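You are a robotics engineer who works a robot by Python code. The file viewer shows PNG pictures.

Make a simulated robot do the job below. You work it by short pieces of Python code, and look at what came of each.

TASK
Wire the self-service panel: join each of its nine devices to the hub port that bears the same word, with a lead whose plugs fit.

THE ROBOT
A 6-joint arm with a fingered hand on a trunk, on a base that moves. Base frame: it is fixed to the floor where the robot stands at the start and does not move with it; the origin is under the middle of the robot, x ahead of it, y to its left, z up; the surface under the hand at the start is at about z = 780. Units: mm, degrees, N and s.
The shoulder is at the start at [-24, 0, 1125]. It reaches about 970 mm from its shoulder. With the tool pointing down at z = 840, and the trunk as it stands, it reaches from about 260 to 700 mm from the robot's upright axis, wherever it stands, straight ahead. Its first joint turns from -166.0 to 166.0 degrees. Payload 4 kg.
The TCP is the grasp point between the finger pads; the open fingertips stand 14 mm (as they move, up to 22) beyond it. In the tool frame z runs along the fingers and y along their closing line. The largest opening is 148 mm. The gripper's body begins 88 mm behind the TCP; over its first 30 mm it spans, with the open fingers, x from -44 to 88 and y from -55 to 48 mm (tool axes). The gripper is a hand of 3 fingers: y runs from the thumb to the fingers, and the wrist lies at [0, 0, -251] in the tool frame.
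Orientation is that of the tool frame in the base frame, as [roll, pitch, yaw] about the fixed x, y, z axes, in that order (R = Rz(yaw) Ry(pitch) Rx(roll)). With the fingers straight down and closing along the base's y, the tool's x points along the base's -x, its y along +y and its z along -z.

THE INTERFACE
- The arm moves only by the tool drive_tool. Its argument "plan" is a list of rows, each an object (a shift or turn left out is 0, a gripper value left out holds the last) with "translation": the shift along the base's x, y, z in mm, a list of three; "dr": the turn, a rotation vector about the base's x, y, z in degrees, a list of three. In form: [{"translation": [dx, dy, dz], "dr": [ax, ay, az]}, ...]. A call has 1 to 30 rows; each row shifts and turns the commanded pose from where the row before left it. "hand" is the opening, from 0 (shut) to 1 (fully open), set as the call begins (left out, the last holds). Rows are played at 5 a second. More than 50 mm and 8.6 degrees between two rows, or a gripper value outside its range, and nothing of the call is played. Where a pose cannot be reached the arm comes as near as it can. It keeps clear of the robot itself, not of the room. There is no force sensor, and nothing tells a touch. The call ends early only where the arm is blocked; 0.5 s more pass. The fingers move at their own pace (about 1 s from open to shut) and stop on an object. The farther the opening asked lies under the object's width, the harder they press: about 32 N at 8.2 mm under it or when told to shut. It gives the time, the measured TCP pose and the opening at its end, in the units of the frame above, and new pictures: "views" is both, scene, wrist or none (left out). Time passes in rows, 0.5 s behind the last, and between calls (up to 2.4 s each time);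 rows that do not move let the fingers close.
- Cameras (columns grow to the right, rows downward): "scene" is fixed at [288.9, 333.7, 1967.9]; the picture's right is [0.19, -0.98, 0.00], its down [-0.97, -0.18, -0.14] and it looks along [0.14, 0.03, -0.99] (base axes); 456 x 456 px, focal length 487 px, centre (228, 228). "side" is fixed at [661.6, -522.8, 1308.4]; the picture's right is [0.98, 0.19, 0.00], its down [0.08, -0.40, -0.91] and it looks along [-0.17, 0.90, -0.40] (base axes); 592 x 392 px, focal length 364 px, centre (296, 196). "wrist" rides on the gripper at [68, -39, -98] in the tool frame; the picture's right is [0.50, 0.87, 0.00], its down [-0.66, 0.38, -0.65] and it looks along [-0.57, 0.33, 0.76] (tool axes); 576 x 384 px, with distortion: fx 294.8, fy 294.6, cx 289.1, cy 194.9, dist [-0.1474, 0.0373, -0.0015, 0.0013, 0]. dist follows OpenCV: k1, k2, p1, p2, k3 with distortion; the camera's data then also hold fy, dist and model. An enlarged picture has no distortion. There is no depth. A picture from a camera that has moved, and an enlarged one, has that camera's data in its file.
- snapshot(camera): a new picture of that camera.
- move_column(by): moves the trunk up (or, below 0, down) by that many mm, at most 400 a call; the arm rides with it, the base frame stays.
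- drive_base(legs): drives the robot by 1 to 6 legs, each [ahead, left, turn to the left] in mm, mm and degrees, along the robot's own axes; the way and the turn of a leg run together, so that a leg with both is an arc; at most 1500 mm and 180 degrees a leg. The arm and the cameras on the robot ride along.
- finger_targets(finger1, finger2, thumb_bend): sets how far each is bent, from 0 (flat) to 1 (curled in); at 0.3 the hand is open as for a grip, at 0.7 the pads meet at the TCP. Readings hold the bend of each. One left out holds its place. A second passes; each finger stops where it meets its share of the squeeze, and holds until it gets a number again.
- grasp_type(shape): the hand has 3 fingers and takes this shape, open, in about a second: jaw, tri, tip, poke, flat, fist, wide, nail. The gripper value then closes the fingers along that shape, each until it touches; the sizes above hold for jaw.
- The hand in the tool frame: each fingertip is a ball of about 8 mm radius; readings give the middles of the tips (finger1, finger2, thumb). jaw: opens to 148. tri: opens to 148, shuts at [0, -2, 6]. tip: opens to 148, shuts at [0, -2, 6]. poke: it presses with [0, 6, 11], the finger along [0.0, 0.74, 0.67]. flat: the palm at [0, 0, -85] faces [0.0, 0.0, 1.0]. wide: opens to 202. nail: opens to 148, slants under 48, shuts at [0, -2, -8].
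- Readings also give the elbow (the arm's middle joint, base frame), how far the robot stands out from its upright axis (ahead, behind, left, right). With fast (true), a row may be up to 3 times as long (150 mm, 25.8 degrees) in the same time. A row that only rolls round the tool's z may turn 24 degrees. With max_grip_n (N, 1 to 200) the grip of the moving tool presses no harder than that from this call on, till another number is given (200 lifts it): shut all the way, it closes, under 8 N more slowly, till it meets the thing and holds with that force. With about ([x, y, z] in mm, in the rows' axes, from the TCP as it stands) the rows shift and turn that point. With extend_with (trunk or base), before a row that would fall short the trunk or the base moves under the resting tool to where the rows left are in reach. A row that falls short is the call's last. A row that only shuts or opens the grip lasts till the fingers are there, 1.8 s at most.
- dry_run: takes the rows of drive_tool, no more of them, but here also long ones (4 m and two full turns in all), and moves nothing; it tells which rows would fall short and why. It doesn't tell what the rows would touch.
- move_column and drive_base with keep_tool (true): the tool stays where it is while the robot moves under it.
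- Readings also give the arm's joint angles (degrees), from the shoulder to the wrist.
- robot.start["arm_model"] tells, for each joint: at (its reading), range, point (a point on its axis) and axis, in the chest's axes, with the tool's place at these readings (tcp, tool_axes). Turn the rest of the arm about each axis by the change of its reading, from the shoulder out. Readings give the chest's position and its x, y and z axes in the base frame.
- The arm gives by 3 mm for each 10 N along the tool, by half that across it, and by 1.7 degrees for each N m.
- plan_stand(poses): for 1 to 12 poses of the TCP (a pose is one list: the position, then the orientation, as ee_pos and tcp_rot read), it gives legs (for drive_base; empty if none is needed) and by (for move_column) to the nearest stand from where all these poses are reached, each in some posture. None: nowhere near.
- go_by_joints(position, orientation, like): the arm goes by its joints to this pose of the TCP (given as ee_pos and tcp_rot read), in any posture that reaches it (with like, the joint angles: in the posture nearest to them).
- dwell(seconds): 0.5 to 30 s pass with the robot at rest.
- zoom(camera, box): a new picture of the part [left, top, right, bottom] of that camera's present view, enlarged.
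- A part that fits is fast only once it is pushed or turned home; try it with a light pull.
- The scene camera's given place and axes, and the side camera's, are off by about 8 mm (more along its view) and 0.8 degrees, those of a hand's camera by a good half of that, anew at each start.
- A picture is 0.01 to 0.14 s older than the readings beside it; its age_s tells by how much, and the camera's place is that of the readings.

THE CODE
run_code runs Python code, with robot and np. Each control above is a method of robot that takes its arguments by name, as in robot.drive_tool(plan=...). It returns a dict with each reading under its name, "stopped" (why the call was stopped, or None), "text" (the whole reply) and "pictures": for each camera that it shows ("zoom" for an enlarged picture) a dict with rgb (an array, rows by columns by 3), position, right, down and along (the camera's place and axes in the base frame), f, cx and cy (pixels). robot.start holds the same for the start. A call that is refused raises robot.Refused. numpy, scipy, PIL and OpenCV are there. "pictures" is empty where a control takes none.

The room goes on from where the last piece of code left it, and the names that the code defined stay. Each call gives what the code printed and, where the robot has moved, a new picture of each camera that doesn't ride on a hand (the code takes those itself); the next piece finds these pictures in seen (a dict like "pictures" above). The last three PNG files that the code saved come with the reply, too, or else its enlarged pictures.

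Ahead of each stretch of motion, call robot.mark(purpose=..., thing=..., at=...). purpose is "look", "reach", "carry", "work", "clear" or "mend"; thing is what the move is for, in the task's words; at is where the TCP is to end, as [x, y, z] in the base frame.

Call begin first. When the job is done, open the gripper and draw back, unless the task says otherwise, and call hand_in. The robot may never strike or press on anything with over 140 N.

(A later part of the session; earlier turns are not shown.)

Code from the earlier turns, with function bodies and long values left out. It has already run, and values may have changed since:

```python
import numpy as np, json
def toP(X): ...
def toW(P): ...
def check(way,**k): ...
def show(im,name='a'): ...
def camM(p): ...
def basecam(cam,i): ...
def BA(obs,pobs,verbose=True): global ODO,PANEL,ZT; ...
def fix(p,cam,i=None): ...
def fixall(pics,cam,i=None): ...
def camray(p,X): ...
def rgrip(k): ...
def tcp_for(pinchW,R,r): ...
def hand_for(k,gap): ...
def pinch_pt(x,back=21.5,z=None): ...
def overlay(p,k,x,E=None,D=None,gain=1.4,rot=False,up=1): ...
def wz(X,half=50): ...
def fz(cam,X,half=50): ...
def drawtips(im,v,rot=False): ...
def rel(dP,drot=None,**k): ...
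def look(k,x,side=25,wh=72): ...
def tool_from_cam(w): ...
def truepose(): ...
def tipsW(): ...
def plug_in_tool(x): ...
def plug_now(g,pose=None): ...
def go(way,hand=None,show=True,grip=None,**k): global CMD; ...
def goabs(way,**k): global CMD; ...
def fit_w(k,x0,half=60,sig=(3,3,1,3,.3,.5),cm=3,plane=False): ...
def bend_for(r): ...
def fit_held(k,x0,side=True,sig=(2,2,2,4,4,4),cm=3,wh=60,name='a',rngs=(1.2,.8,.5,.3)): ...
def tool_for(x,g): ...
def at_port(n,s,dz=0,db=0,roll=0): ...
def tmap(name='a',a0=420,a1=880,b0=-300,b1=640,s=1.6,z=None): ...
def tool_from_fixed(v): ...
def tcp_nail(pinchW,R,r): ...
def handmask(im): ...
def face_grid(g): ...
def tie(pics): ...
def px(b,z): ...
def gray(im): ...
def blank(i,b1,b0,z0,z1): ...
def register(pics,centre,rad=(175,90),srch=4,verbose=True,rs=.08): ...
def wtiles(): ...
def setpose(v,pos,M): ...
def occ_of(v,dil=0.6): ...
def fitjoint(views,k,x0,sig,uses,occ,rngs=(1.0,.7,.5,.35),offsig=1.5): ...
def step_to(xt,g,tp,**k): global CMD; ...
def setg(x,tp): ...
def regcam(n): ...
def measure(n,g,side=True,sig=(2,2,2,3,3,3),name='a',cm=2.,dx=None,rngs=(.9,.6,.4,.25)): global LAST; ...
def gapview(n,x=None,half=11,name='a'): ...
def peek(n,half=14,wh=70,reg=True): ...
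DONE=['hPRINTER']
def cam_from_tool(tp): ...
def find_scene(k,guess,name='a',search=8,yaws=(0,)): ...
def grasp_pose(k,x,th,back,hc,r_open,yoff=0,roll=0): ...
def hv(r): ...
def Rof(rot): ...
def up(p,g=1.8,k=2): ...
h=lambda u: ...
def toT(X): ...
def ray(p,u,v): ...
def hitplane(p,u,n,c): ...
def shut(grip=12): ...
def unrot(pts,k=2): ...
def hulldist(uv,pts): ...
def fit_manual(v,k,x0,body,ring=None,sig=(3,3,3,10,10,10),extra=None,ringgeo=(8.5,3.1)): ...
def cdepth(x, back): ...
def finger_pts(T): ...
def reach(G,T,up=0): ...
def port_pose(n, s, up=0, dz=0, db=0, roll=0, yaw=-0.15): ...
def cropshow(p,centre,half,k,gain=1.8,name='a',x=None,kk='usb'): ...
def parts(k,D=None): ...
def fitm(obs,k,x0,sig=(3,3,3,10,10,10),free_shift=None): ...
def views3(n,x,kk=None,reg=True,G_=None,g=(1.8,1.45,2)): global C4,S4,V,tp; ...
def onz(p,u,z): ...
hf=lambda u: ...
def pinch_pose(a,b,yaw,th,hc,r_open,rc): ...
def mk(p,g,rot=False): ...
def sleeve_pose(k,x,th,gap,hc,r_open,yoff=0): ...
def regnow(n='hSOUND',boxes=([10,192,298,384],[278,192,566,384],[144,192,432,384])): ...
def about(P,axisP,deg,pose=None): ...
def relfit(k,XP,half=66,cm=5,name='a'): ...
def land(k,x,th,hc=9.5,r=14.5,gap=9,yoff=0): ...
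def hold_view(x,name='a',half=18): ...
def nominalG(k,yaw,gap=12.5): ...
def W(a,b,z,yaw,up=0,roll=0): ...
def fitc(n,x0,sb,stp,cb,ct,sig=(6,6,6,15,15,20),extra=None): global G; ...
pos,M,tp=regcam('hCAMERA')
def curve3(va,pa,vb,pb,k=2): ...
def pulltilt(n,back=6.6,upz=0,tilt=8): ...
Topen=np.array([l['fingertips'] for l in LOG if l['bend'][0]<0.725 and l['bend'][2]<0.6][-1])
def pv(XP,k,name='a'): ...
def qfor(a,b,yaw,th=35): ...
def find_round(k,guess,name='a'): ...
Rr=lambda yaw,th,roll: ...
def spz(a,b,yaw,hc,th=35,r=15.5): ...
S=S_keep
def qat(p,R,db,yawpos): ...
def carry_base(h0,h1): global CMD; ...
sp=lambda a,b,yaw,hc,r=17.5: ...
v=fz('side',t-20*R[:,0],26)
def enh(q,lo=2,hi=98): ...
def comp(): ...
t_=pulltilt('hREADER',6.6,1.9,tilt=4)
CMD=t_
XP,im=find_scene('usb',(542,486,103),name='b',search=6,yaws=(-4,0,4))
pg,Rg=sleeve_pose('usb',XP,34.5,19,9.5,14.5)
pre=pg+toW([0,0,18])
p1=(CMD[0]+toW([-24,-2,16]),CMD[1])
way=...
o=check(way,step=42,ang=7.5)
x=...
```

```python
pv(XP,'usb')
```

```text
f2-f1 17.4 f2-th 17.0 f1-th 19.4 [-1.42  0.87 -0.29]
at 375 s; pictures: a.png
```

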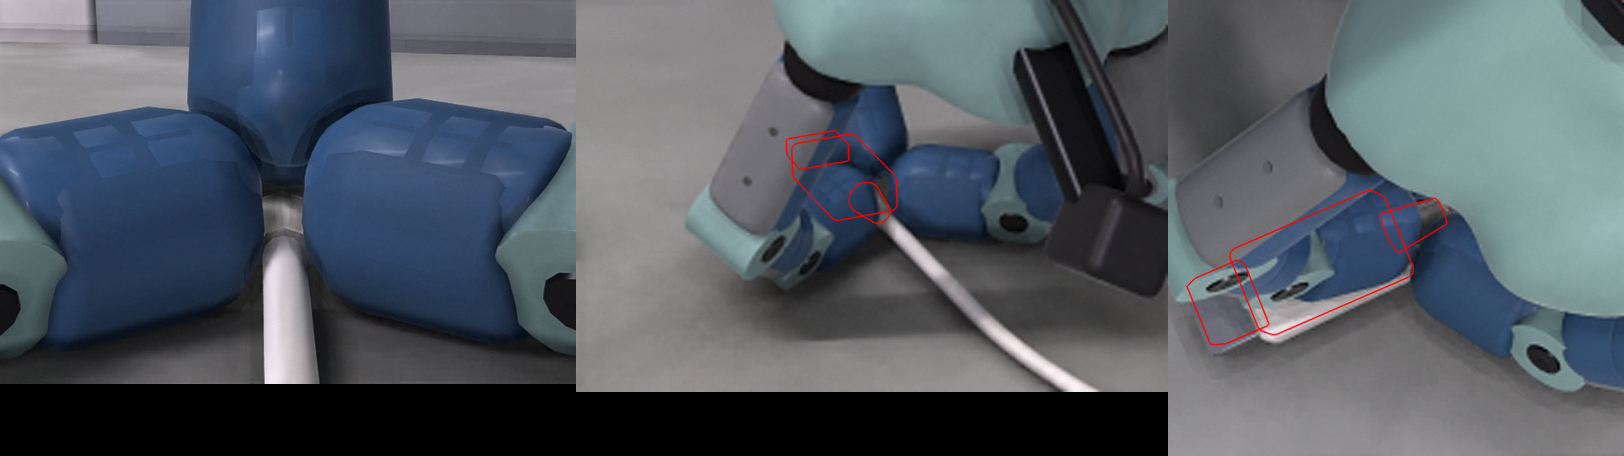

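```python
shut(12)
pv(XP,'usb')
```

```text
t 375.6 tips [[7.7, 6.8, -8.3], [-4.5, 3.2, -9.3], [0.5, -9.3, -8.3]] [0.73, 0.76, 0.63] None
f2-f1 12.8 f2-th 13.5 f1-th 17.6 [-1.4   0.87 -0.5 ]
at 376 s; pictures: scene, side, a.png
```

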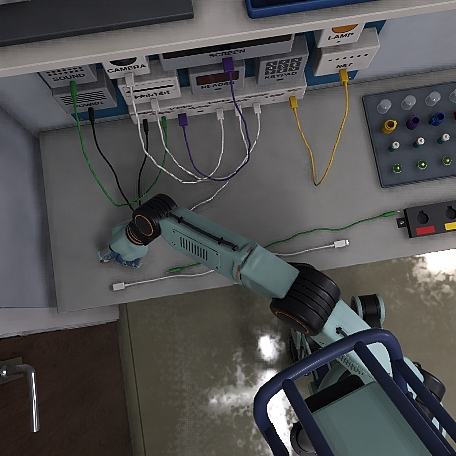

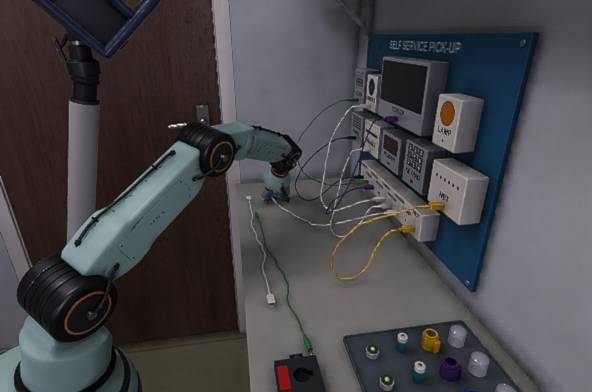

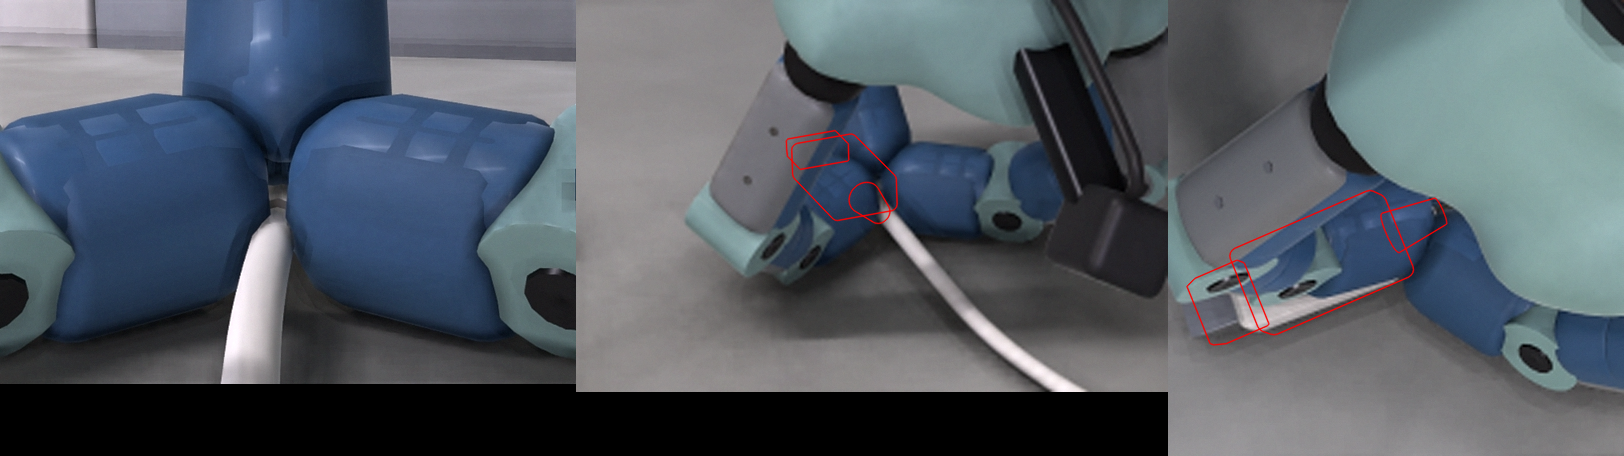

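```python
G=nominalG('usb',x[3],gap=12.5)
robot.mark(purpose='carry',thing='white lead, second plug to device READER',at=[float(v) for v in tool_for(port_pose('READER',15),G)[0]])
rel([1,-4,22],step=9)
hold_view(plug_now(G,CMD));T=np.array(S['fingertips']);print(T.tolist())
way=[W(556,445,870,88),W(590,330,945,48),W(640,228,997,10,0,-4),W(740,196,1000,0,0,-11),tool_for(port_pose('READER',16,0,dz=1,roll=-15),G)]
o=check(way,step=30,ang=6);np.set_printoptions(precision=1);print(o[::2],o[-1]);np.set_printoptions(precision=2)
```

```text
t 376.8 P [550.22 455.73 808.22] q [-48.1, 41.9, 0.0, 58.0, 23.6, 54.7, -130.3] bend [0.73, 0.76, 0.63] err [-0.92, 1.27, 0.18] [-0.14, 0.11, -0.2]
[[7.7, 6.8, -8.3], [-4.5, 3.2, -9.3], [0.5, -9.3, -8.3]]
[[ -48.2   38.9   61.4   22.9   52.6 -127.6    0.   551.7  447.2  821.6  581.   308.  1028.4]
 [ -48.8   29.7   71.1   18.5   46.2 -114.8    0.   554.3  419.6  864.9  554.9  277.5 1071.8]
 [ -49.4   22.3   79.1   11.7   40.5  -99.9    0.   557.2  389.5  893.4  529.2  250.1 1100.2]
 [ -50.1   16.1   85.5    1.9   36.8  -82.1    0.   560.3  357.2  915.6  504.8  226.3 1122.5]
 [ -51.1   11.4   89.8   -9.9   36.   -62.3    0.   564.9  325.5  934.7  484.2  208.5 1141.5]
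 [ -52.3    8.2   91.4  -21.9   38.9  -42.8    0.   571.9  296.6  953.2  468.6  199.7 1160.4]
 [ -53.9    6.1   91.3  -31.9   45.2  -26.1    0.   578.2  266.4  973.3  455.8  196.2 1180.9]
 [ -54.8    5.9   89.   -38.5   53.   -13.4    0.   589.   239.2  990.3  453.3  199.1 1197.6]
 [ -54.4    9.1   83.2  -42.4   60.7   -4.5    0.   611.9  221.9  998.5  469.2  213.5 1204.8]
 [ -50.5   16.6   70.8  -42.9   67.3   -7.5    0.   666.   208.7 1000.7  522.6  228.5 1205.8]
 [ -45.8   25.1   56.1  -42.7   73.   -13.3    0.   724.8  189.4 1001.   582.7  231.8 1203.5]
 [ -40.6   30.4   46.4  -41.5   74.4  -21.3    0.   773.9  158.1  997.6  631.8  210.1 1197.9]] [ -39.5   31.4   44.5  -41.2   74.6  -22.9    0.   783.2  150.8  996.5  641.2  204.7 1196.3]
at 377 s; pictures: scene, side, a.png
```

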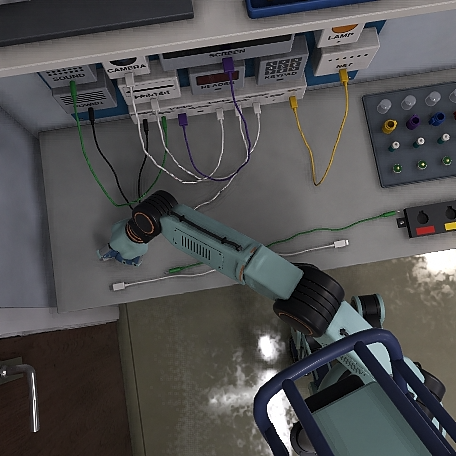

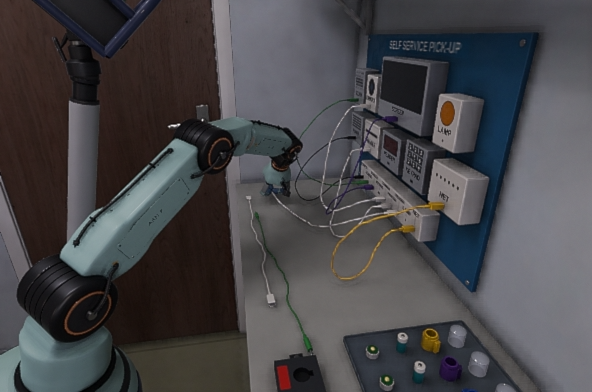

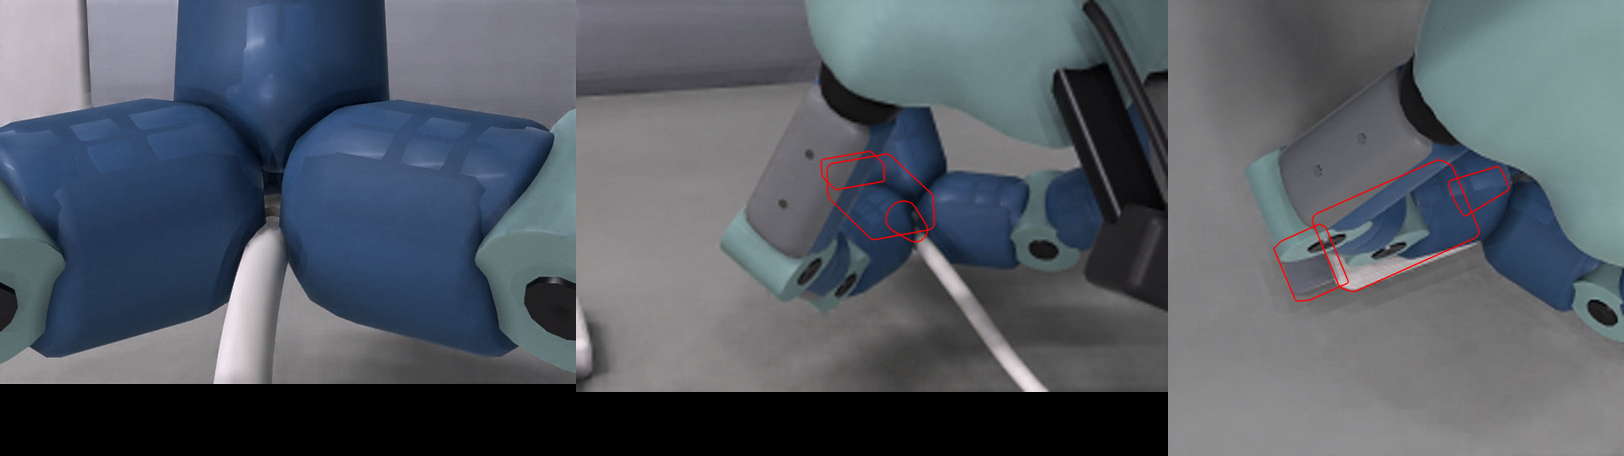

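```python
go(way,step=30,ang=6)
x=views3('READER',None,G_=G,g=(1.9,2.0,2));print(S['fingertips'])
```

```text
t 382.1 P [781.03 150.83 995.82] q [-39.6, 30.8, 0.0, 45.6, -41.4, 74.0, -22.3] bend [0.73, 0.76, 0.63] err [-2.16, 0.03, -0.72] [0.22, -0.18, -0.07]
register 214 shift [0.46, -0.35, -0.03] rot [-0.08, 0.01, -0.09] res 0.036 out 1
assumed [812.48 150.13 994.85  -0.17   0.25 -14.86] tip-port [-17.65  -0.26   0.58]
[[7.6, 5.9, -6.4], [-4.1, 3.3, -7.9], [0.1, -7.1, -8.8]]
at 382 s; pictures: scene, side, b.png, a.png
```

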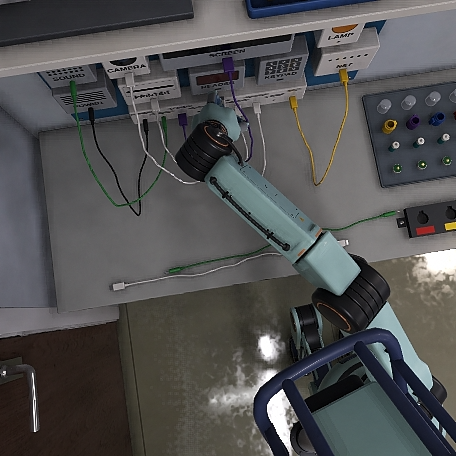

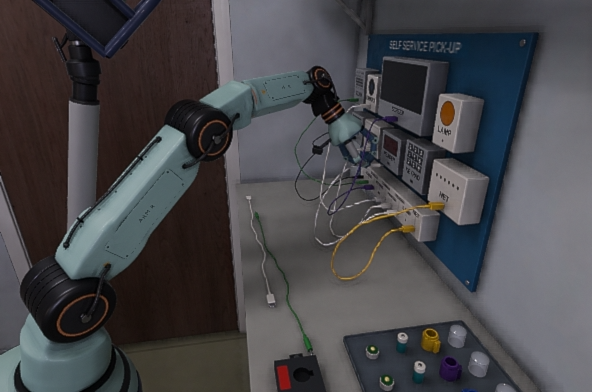

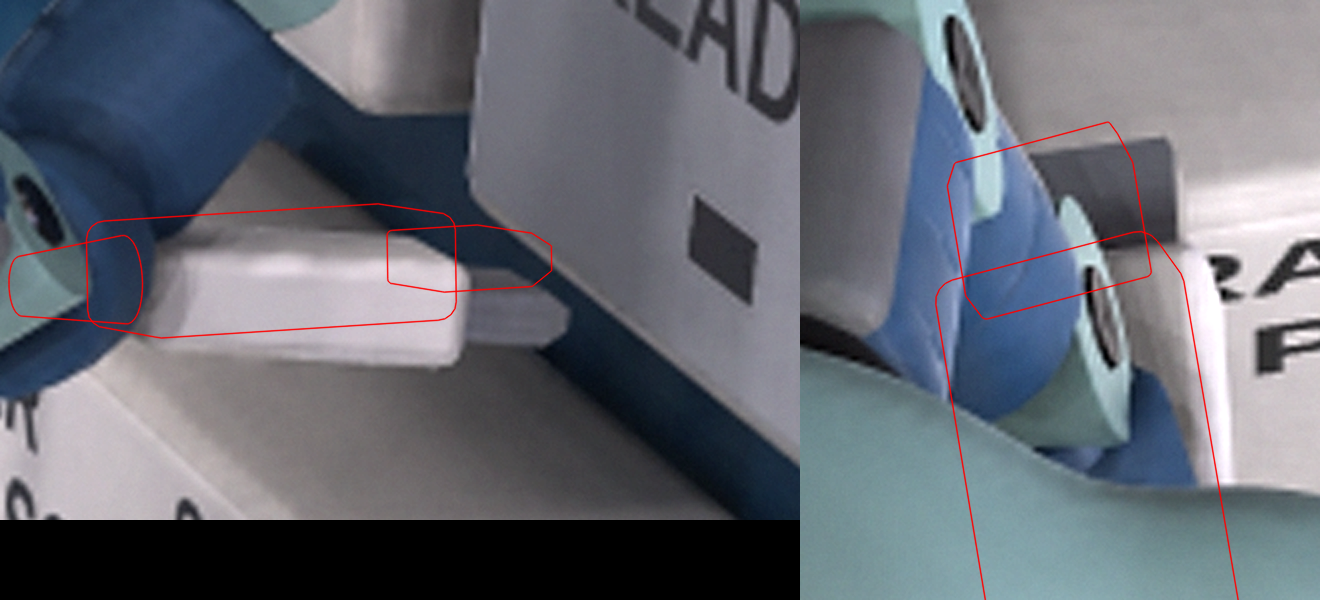

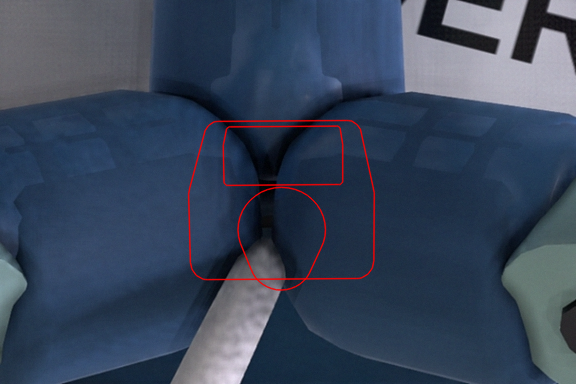

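```python
import inspect
x=fitc('READER',x+[0,-2.5,-3,-5,-5,4],
 [(230,227),(310,232),(395,237),(430,250),(458,264),(466,300),(462,345),(435,367),(320,361),(200,353)],
 [(485,269),(510,271),(545,288),(570,317),(490,345),(535,347)],
 [(1222,320),(1228,400),(1234,475),(1130,249),(1175,245),(1205,265)],
 [(1060,152),(1150,140),(1174,175),(1180,225)])
print(x)
show(overlay(V,'usb',x,rot=True,gain=2),'a')
```

```text
fit [812.97 147.48 991.86  -4.88  -5.11  -9.24   0.08  -0.02  -0.01   0.08] sd [0.29 0.31 0.34 0.78 0.56 0.82] 
 res [0.0, -0.1, -0.2, -0.6, -0.6, -0.6, 0.1, -0.3, -0.1, -0.6, 0.1, 0.9, 0.9, 1.5, 0.6, 0.5, 0.5, 0.3, 0.1, -0.0, -1.0, -0.2, 0.8, 0.3, -0.4, -0.7]
tips [[-39.2, 8.9, 2.9], [-33.1, 1.9, 10.5], [-40.0, -5.9, 6.2]] theta_eff 40.8 knuckles [-20.5 -21.7]
tip end - port [-17.23  -3.64  -3.24]
[812.97 147.48 991.86  -4.88  -5.11  -9.24]
at 382 s; pictures: b.png, a.png
```

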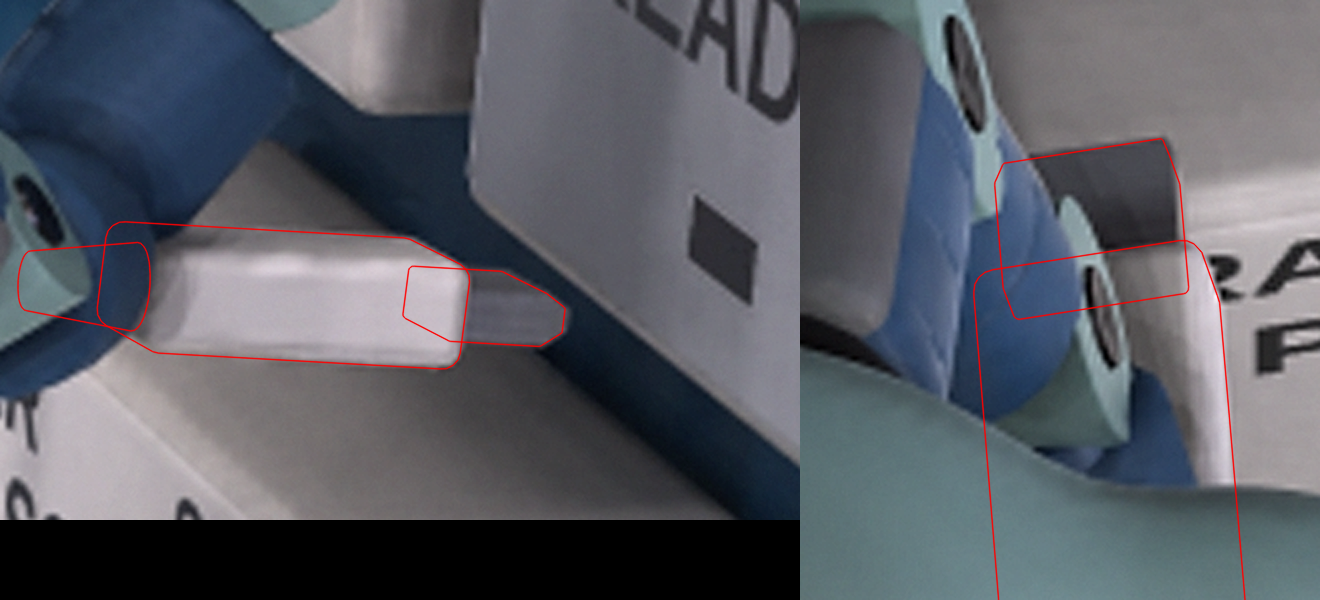

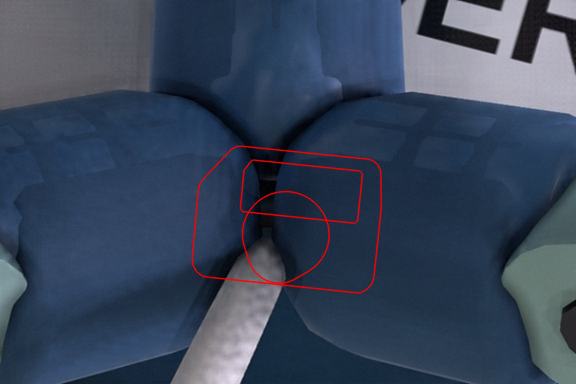

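```python
CMD=tp
check([tool_for(port_pose('READER',2.2,0,roll=0),G),tool_for(port_pose('READER',-14,0,roll=0),G)])
```

```text
at 382 s; pictures: none, as the robot has not moved
```

```python
np.set_printoptions(linewidth=200,suppress=True)
print(np.round(check([tool_for(port_pose('READER',2.2,0,roll=0),G),tool_for(port_pose('READER',-14,0,roll=0),G)]),1))
```

```text
[[ -39.1   28.2   50.6  -41.    69.4  -20.7    0.   782.4  150.6  995.8  634.2  194.2 1193.6]
 [ -37.7   25.1   56.5  -39.8   62.   -19.1    0.   788.1  150.6  995.6  630.8  176.4 1189.6]
 [ -36.1   24.1   58.5  -38.2   56.5  -19.4    0.   799.7  150.6  995.6  635.7  161.9 1185.2]
 [ -35.3   26.3   54.5  -36.9   57.4  -21.4    0.   812.3  150.6  995.6  648.2  161.9 1185.2]]
at 382 s; pictures: none, as the robot has not moved
```

```python
xt=port_pose('READER',2.2,0,roll=0)
robot.mark(purpose='work',thing='white USB plug into the READER device port',at=[float(v) for v in tool_for(port_pose('READER',-9),G)[0]])
r=step_to(xt,G,tp,step=4,ang=2.5)
x=views3('READER',None,G_=G)
```

```text
t 383.7 P [797.17 153.21 995.72] q [-36.5, 23.9, 0.0, 58.7, -38.4, 56.8, -18.9] bend [0.73, 0.75, 0.63] err [1.05, 2.56, 0.12] [-0.07, 0.25, -0.1]
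register 170 shift [-0.6, -1.42, -0.17] rot [-0.06, -0.02, -0.07] res 0.023 out 1
assumed [828.41 151.44 994.28  -0.25  -0.19  -0.15] tip-port [-1.73  1.03 -0.06]
at 384 s; pictures: scene, side, b.png, a.png
```

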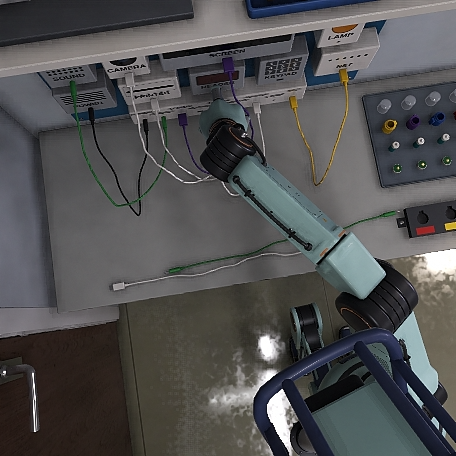

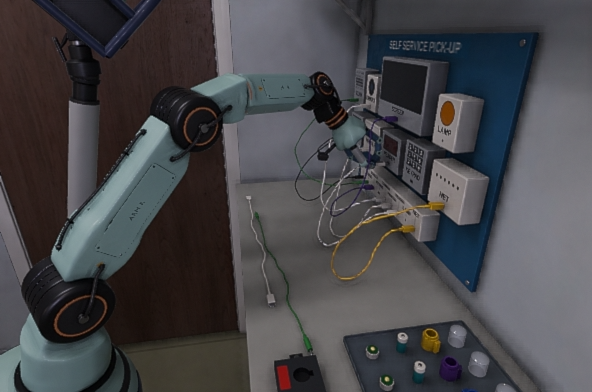

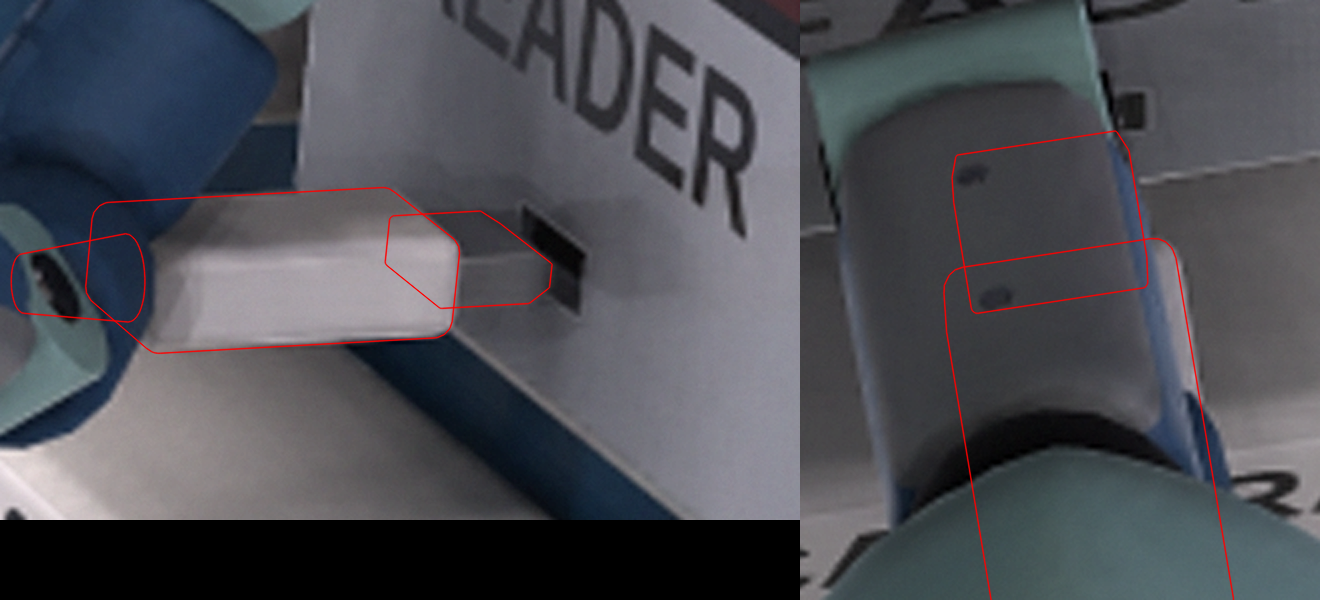

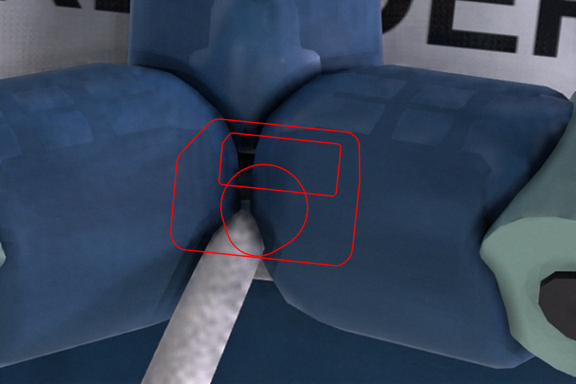

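```python
CMD=tp
r=go([(CMD[0]+toW([1.0,-0.9,-0.1]),CMD[1]),(CMD[0]+toW([6.0,-1.0,-0.4]),CMD[1])],step=1.6)
x=views3('READER',None,G_=G)
```

```text
t 385.0 P [799.8  151.7  996.24] q [-36.1, 24.6, 0.0, 57.4, -37.9, 57.1, -19.8] bend [0.73, 0.76, 0.63] err [-2.79, 0.95, 0.96] [0.08, -0.04, 0.06]
register 164 shift [0.91, -0.76, -0.15] rot [0.03, -0.06, -0.05] res 0.025 out 1
assumed [832.52 150.47 994.65  -0.25  -0.17  -0.13] tip-port [2.39 0.07 0.32]
at 385 s; pictures: scene, side, b.png, a.png
```

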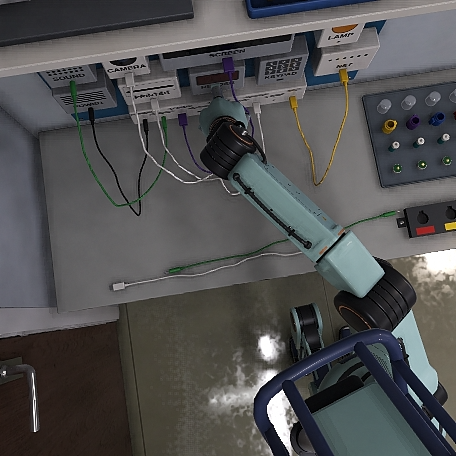

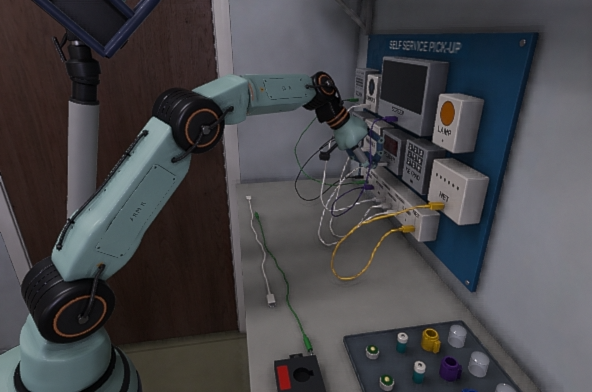

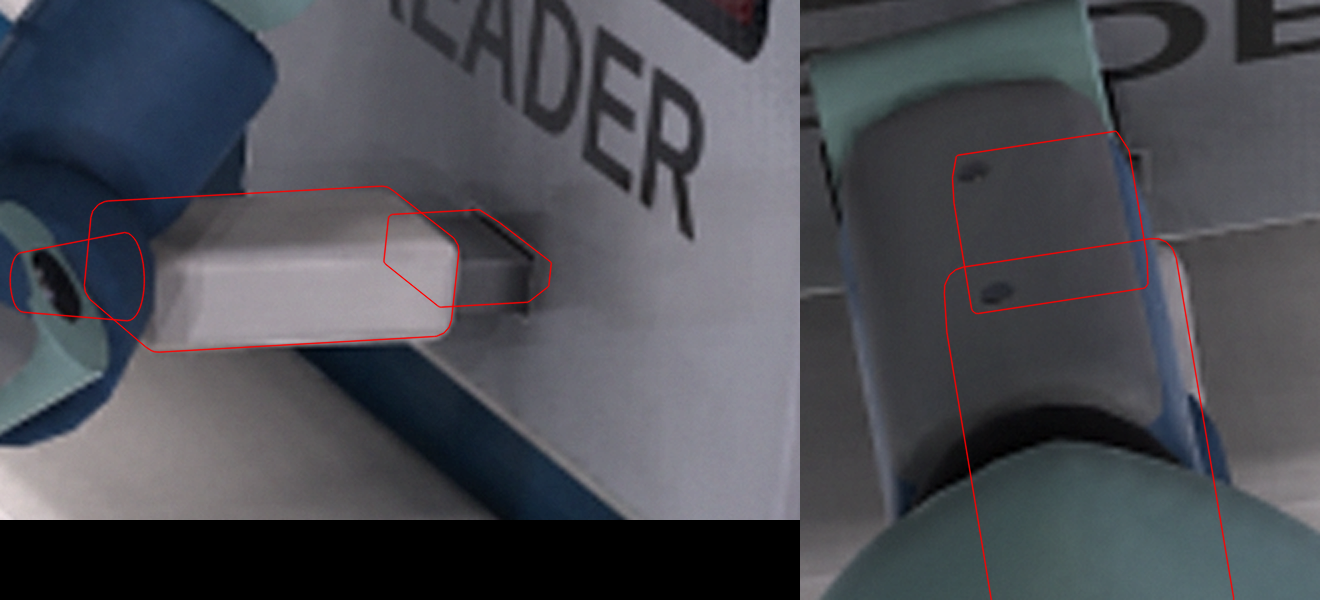

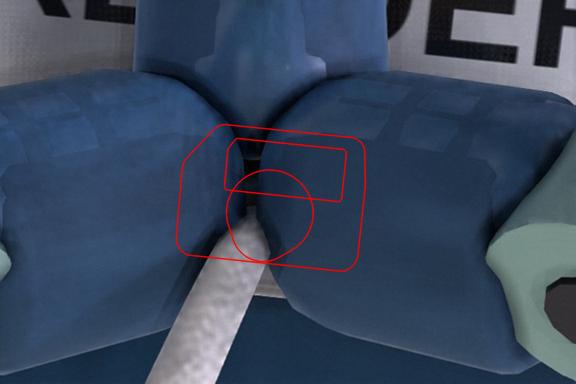

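```python
r=rel([10.3,0,-1.6],step=3.5)
x=views3('READER',port_pose('READER',-9))
print('deflection',toP(tp[0]-CMD[0]))
```

```text
t 386.3 P [807.64 152.33 995.44] q [-35.5, 26.3, 0.0, 54.4, -36.9, 57.9, -21.3] bend [0.73, 0.76, 0.63] err [-5.25, 1.58, 1.76] [0.1, 0.15, -0.05]
register 139 shift [1.47, -1.72, 0.41] rot [-0.08, -0.0, -0.04] res 0.033 out 1
assumed [839.13 150.38 994.31  -0.15   0.     0.  ] tip-port [ 9. -0.  0.]
deflection [-3.74 -0.12  2.36]
at 386 s; pictures: scene, side, b.png, a.png
```

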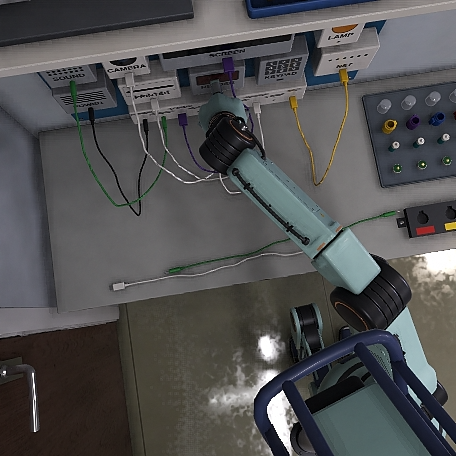

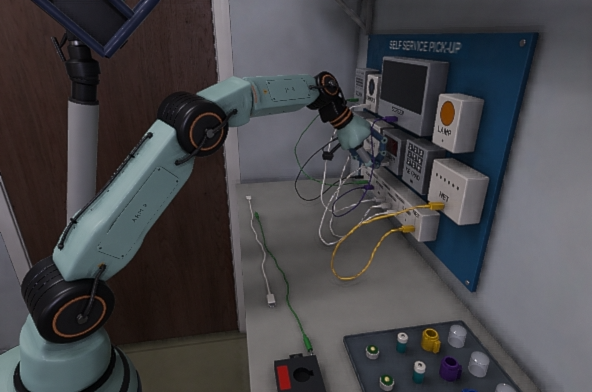

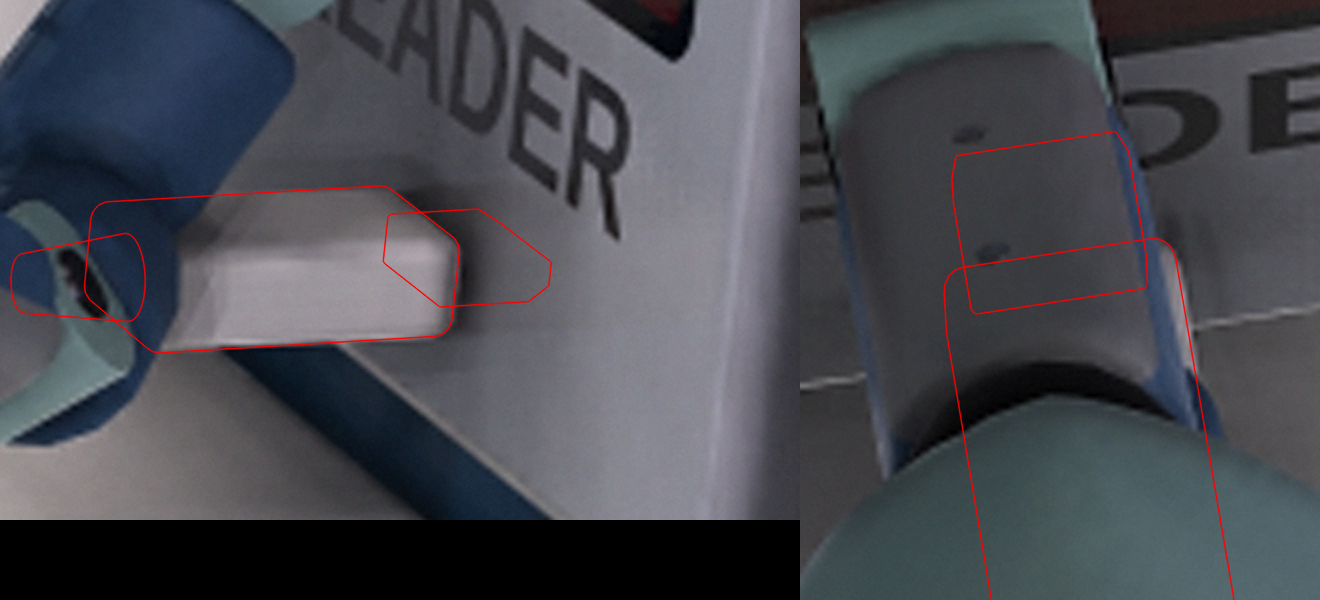

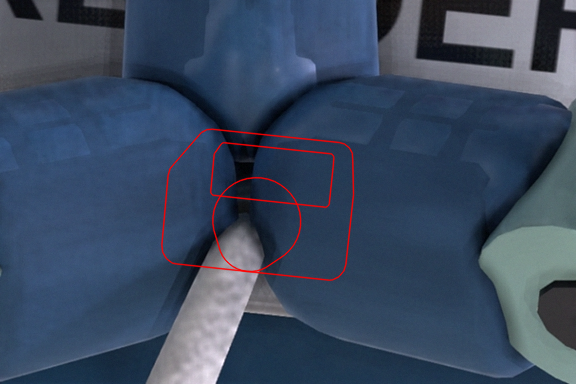

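```python
t_=pulltilt('READER',5.8,2.2,tilt=4)
```

```text
register 121 shift [0.3, -0.6, -0.25] rot [-0.1, -0.03, -0.07] res 0.025 out 1
tcp-cmd [ 0.85 -0.31  0.75]
at 387 s; pictures: scene, side, b.png
```

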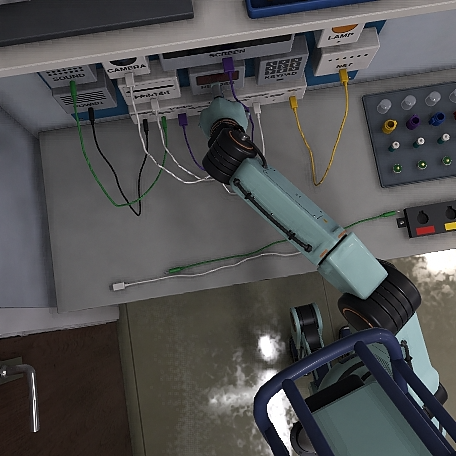

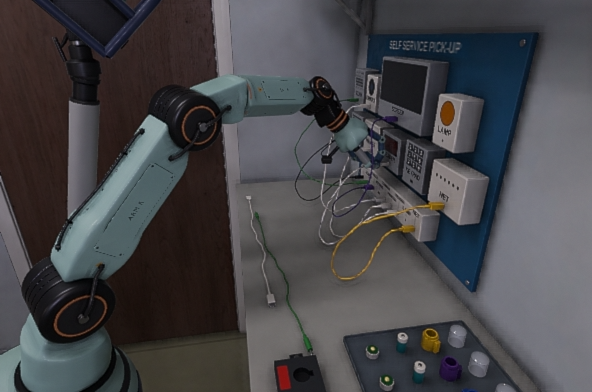

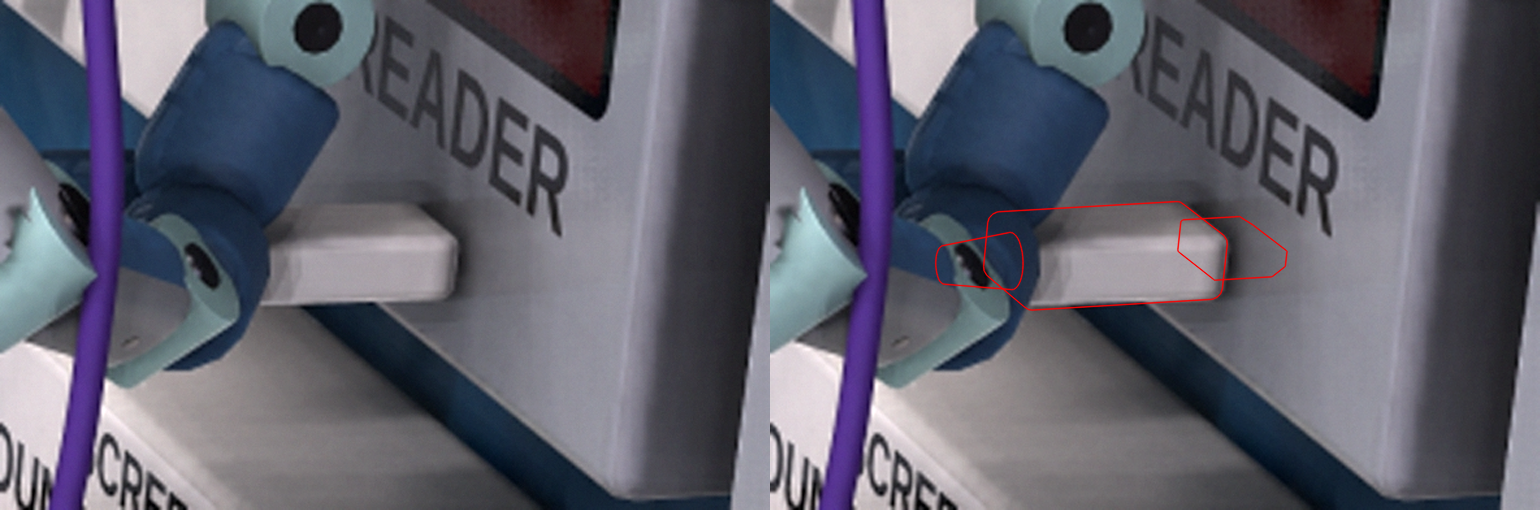

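```python
CMD=t_;DONE.append('READER');print(DONE)
tmap('a',420,720,-330,520,1.6)
```

```text
['hPRINTER', 'PRINTER', 'hCAMERA', 'CAMERA', 'hSCREEN', 'SCREEN', 'hNET', 'NET', 'hPOWER', 'POWER', 'hSOUND', 'SOUND', 'hREADER', 'READER']
at 387 s; pictures: a.png
```

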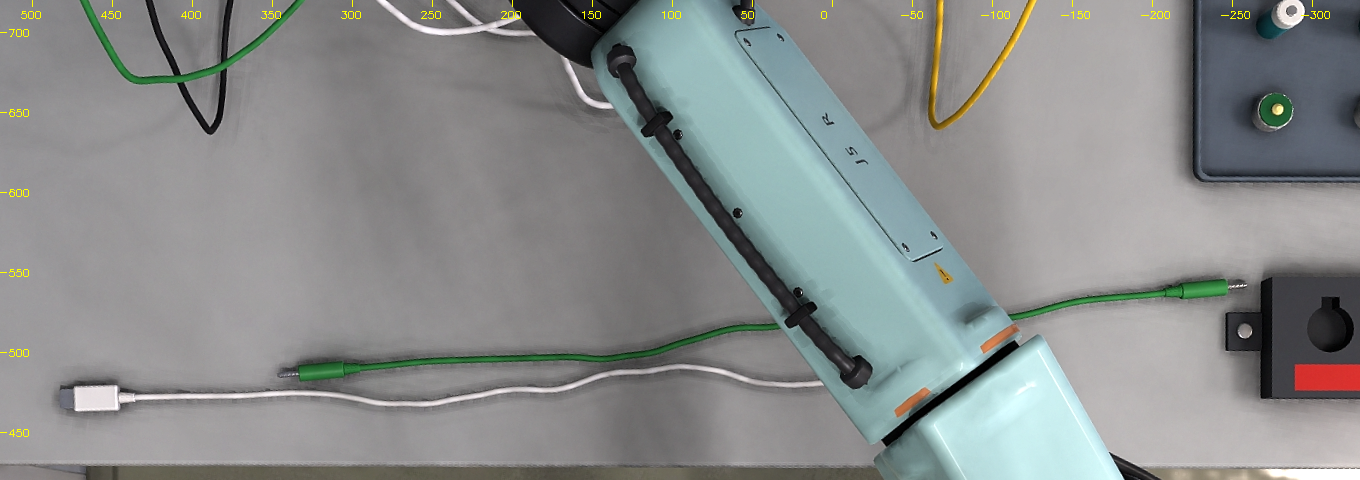

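```python
KK='jack'
XP,im=find_round('jack',(540,-246,-85),name='a')
pg,Rg=sleeve_pose('jack',XP,35,19.5,9.5,14.5); pre=pg+toW([0,0,18])
print(toP(pg))
p1=(CMD[0]+toW([-24,0,16]),CMD[1])
way=[p1,(toW([700,152,1040]),Rr(-5,38,0)),(toW([600,100,1030]),Rr(-25,36,0)),(toW([545,-50,940]),Rr(-60,35,0)),(toW([535,-170,860]),Rr(-82,35,0)),(pre,Rg)]
print(np.round(check(way,step=42,ang=7.5),1))
```

```text
scene [ 540.53 -245.49  784.27  -84.55    0.     -0.  ]
[ 537.01 -208.69  786.37]
[[ -37.6   20.1   64.9  -43.9   52.9  -14.1    0.   789.9  150.4 1009.8  613.2  161.1 1187.8]
 [ -40.4   16.3   67.6  -42.7   57.5  -10.     0.   752.7  152.1 1026.9  584.3  164.5 1212.6]
 [ -43.2   12.8   70.2  -41.2   62.2   -5.1    0.   713.6  153.3 1038.8  555.6  166.7 1233.4]
 [ -46.5    9.4   75.1  -43.2   66.4    3.9    0.   675.4  146.5 1039.4  524.4  171.3 1238.3]
 [ -50.     5.5   81.7  -46.1   71.3   14.6    0.   632.9  130.  1036.1  488.5  172.5 1237. ]
 [ -51.5    2.4   86.8  -47.    75.3   22.9    0.   602.9  105.7 1031.1  467.2  164.8 1233.8]
 [ -50.3    0.5   90.2  -47.1   77.6   29.     0.   591.1   76.4 1022.7  464.7  151.4 1226.1]
 [ -48.4   -1.2   94.5  -46.9   78.5   35.4    0.   579.8   46.  1006.9  464.2  135.6 1210.9]
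 [ -45.9   -2.6   99.3  -46.4   78.5   41.7    0.   568.4   15.   986.3  465.3  117.7 1190.9]
 [ -42.8   -3.7  103.8  -45.7   77.9   47.7    0.   557.1  -16.2  963.8  468.1   98.  1168.8]
 [ -39.2   -4.5  107.9  -44.7   76.9   53.     0.   546.   -47.   942.   472.5   76.8 1147.5]
 [ -34.9   -5.2  111.6  -44.1   75.    56.8    0.   538.   -79.8  921.8  478.3   51.2 1127.4]
 [ -29.2   -5.   114.3  -43.5   72.3   59.4    0.   535.1 -115.3  901.   489.6   21.3 1106.6]
 [ -23.4   -3.6  116.1  -43.1   69.2   61.8    0.   534.9 -149.3  878.2  504.2   -8.7 1083.8]
 [ -18.4   -1.3  117.7  -43.3   65.6   64.3    0.   535.  -177.5  851.7  516.1  -34.8 1057.3]
 [ -14.3    1.4  120.1  -45.2   60.1   66.5    0.   536.1 -200.6  818.7  521.   -57.4 1024.3]
 [ -12.9    2.9  120.8  -46.2   58.    67.7    0.   537.  -208.7  804.4  523.3  -65.4 1010. ]]
at 387 s; pictures: a.png
```

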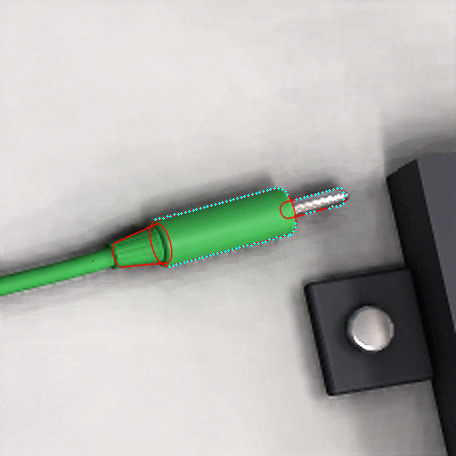

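```python
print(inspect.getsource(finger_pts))
print(Topen if 'Topen' in globals() else None)
F=finger_pts(Topen)
print(type(F), np.shape(F))
v=fz('side',toW([520,-280,800]),60);show(up(v,1.6,2),'a')
```

```text
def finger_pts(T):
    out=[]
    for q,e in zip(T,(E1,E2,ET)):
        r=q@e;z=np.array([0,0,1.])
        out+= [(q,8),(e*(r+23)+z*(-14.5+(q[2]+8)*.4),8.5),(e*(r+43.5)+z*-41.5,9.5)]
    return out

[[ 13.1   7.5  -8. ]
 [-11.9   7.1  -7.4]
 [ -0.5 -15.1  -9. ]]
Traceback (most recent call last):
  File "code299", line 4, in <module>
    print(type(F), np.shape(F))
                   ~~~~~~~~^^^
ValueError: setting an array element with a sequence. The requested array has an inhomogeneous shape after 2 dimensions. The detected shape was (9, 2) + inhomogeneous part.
at 387 s; pictures: none, as the robot has not moved
```

```python
for q_,r_ in F: print(np.round(toP(pg+Rg@q_),1),r_)
v=fz('side',toW([520,-260,800]),50);show(up(v,1.6,2),'a')
```

```text
[ 549.  -196.7  788.6] 8
[ 567.6 -181.7  787.3] 8.5
[ 583.  -156.3  803.6] 9.5
[ 537.9 -215.7  800.4] 8
[ 539.1 -230.6  819.2] 8.5
[ 539.2 -231.8  853.3] 9.5
[ 522.7 -199.   789.7] 8
[ 501.9 -187.8  787.6] 8.5
[ 482.  -165.9  803.6] 9.5
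at 387 s; pictures: a.png
```

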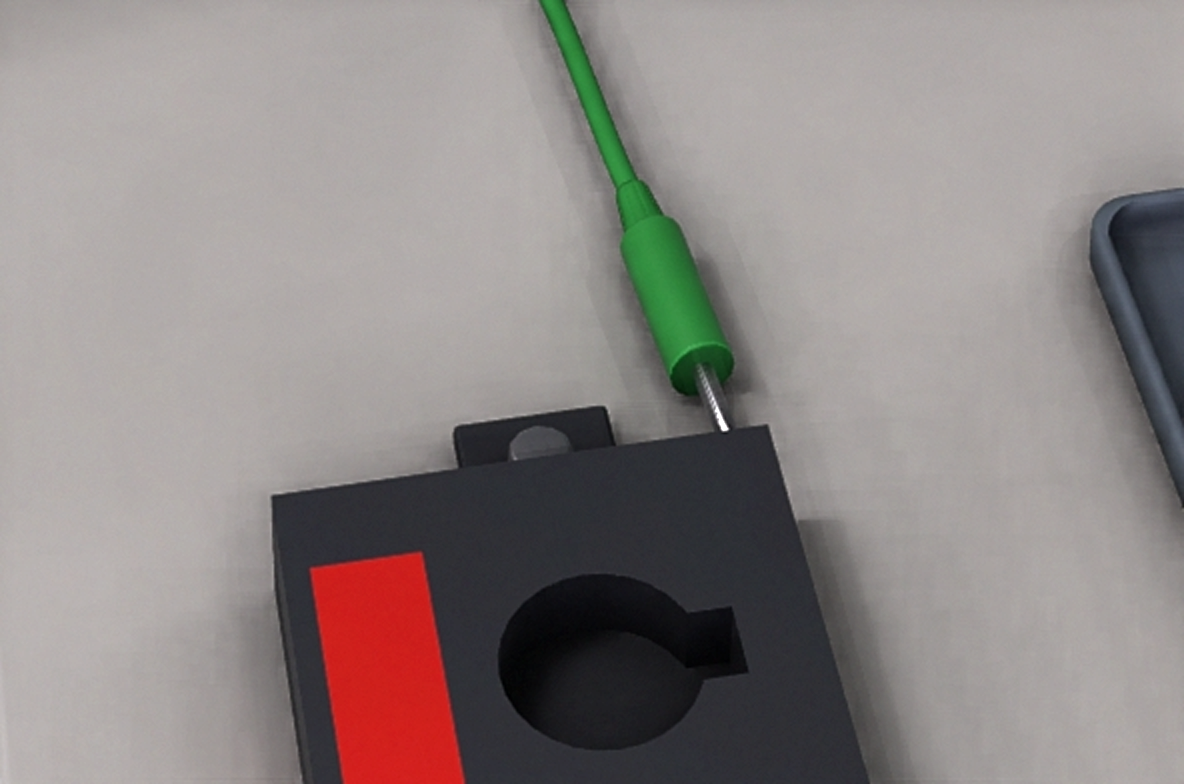

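```python
robot.mark(purpose='clear',thing='READER plug',at=[float(v) for v in p1[0]])
r=go([p1],hand=hv(14.5),step=14)
robot.mark(purpose='reach',thing='green jack plug of the LAMP lead',at=[float(v) for v in pg])
way=[(toW([745,162,1030]),Rr(-2,41,0)),(toW([680,162,1042]),Rr(-8,38,0)),(toW([600,100,1030]),Rr(-25,36,0)),(toW([545,-50,940]),Rr(-60,35,0)),(toW([535,-170,860]),Rr(-82,35,0)),(pre,Rg)]
r=go(way,step=42,ang=7.5)
x=relfit('jack',XP)
gapview('READER',name='b')
```

```text
t 388.6 P [ 782.88  151.5  1011.93] q [-38.0, 19.4, 0.0, 65.7, -44.2, 53.1, -13.5] bend [0.72, 0.72, 0.6] err [-1.14, 1.06, -1.05] [0.04, -0.05, 0.01]
t 392.2 P [ 536.24 -208.61  802.75] q [-13.0, 3.2, 0.0, 120.5, -46.3, 58.3, 67.9] bend [0.72, 0.72, 0.6] err [-0.77, 0.08, -1.62] [-0.33, 0.13, -0.14]
plug in the command frame [ 540.94 -242.9   785.31  -84.77    0.27   -0.04] minus scene [ 0.41  2.6   1.05 -0.22] 46
at 392 s; pictures: scene, side, a.png, b.png
```

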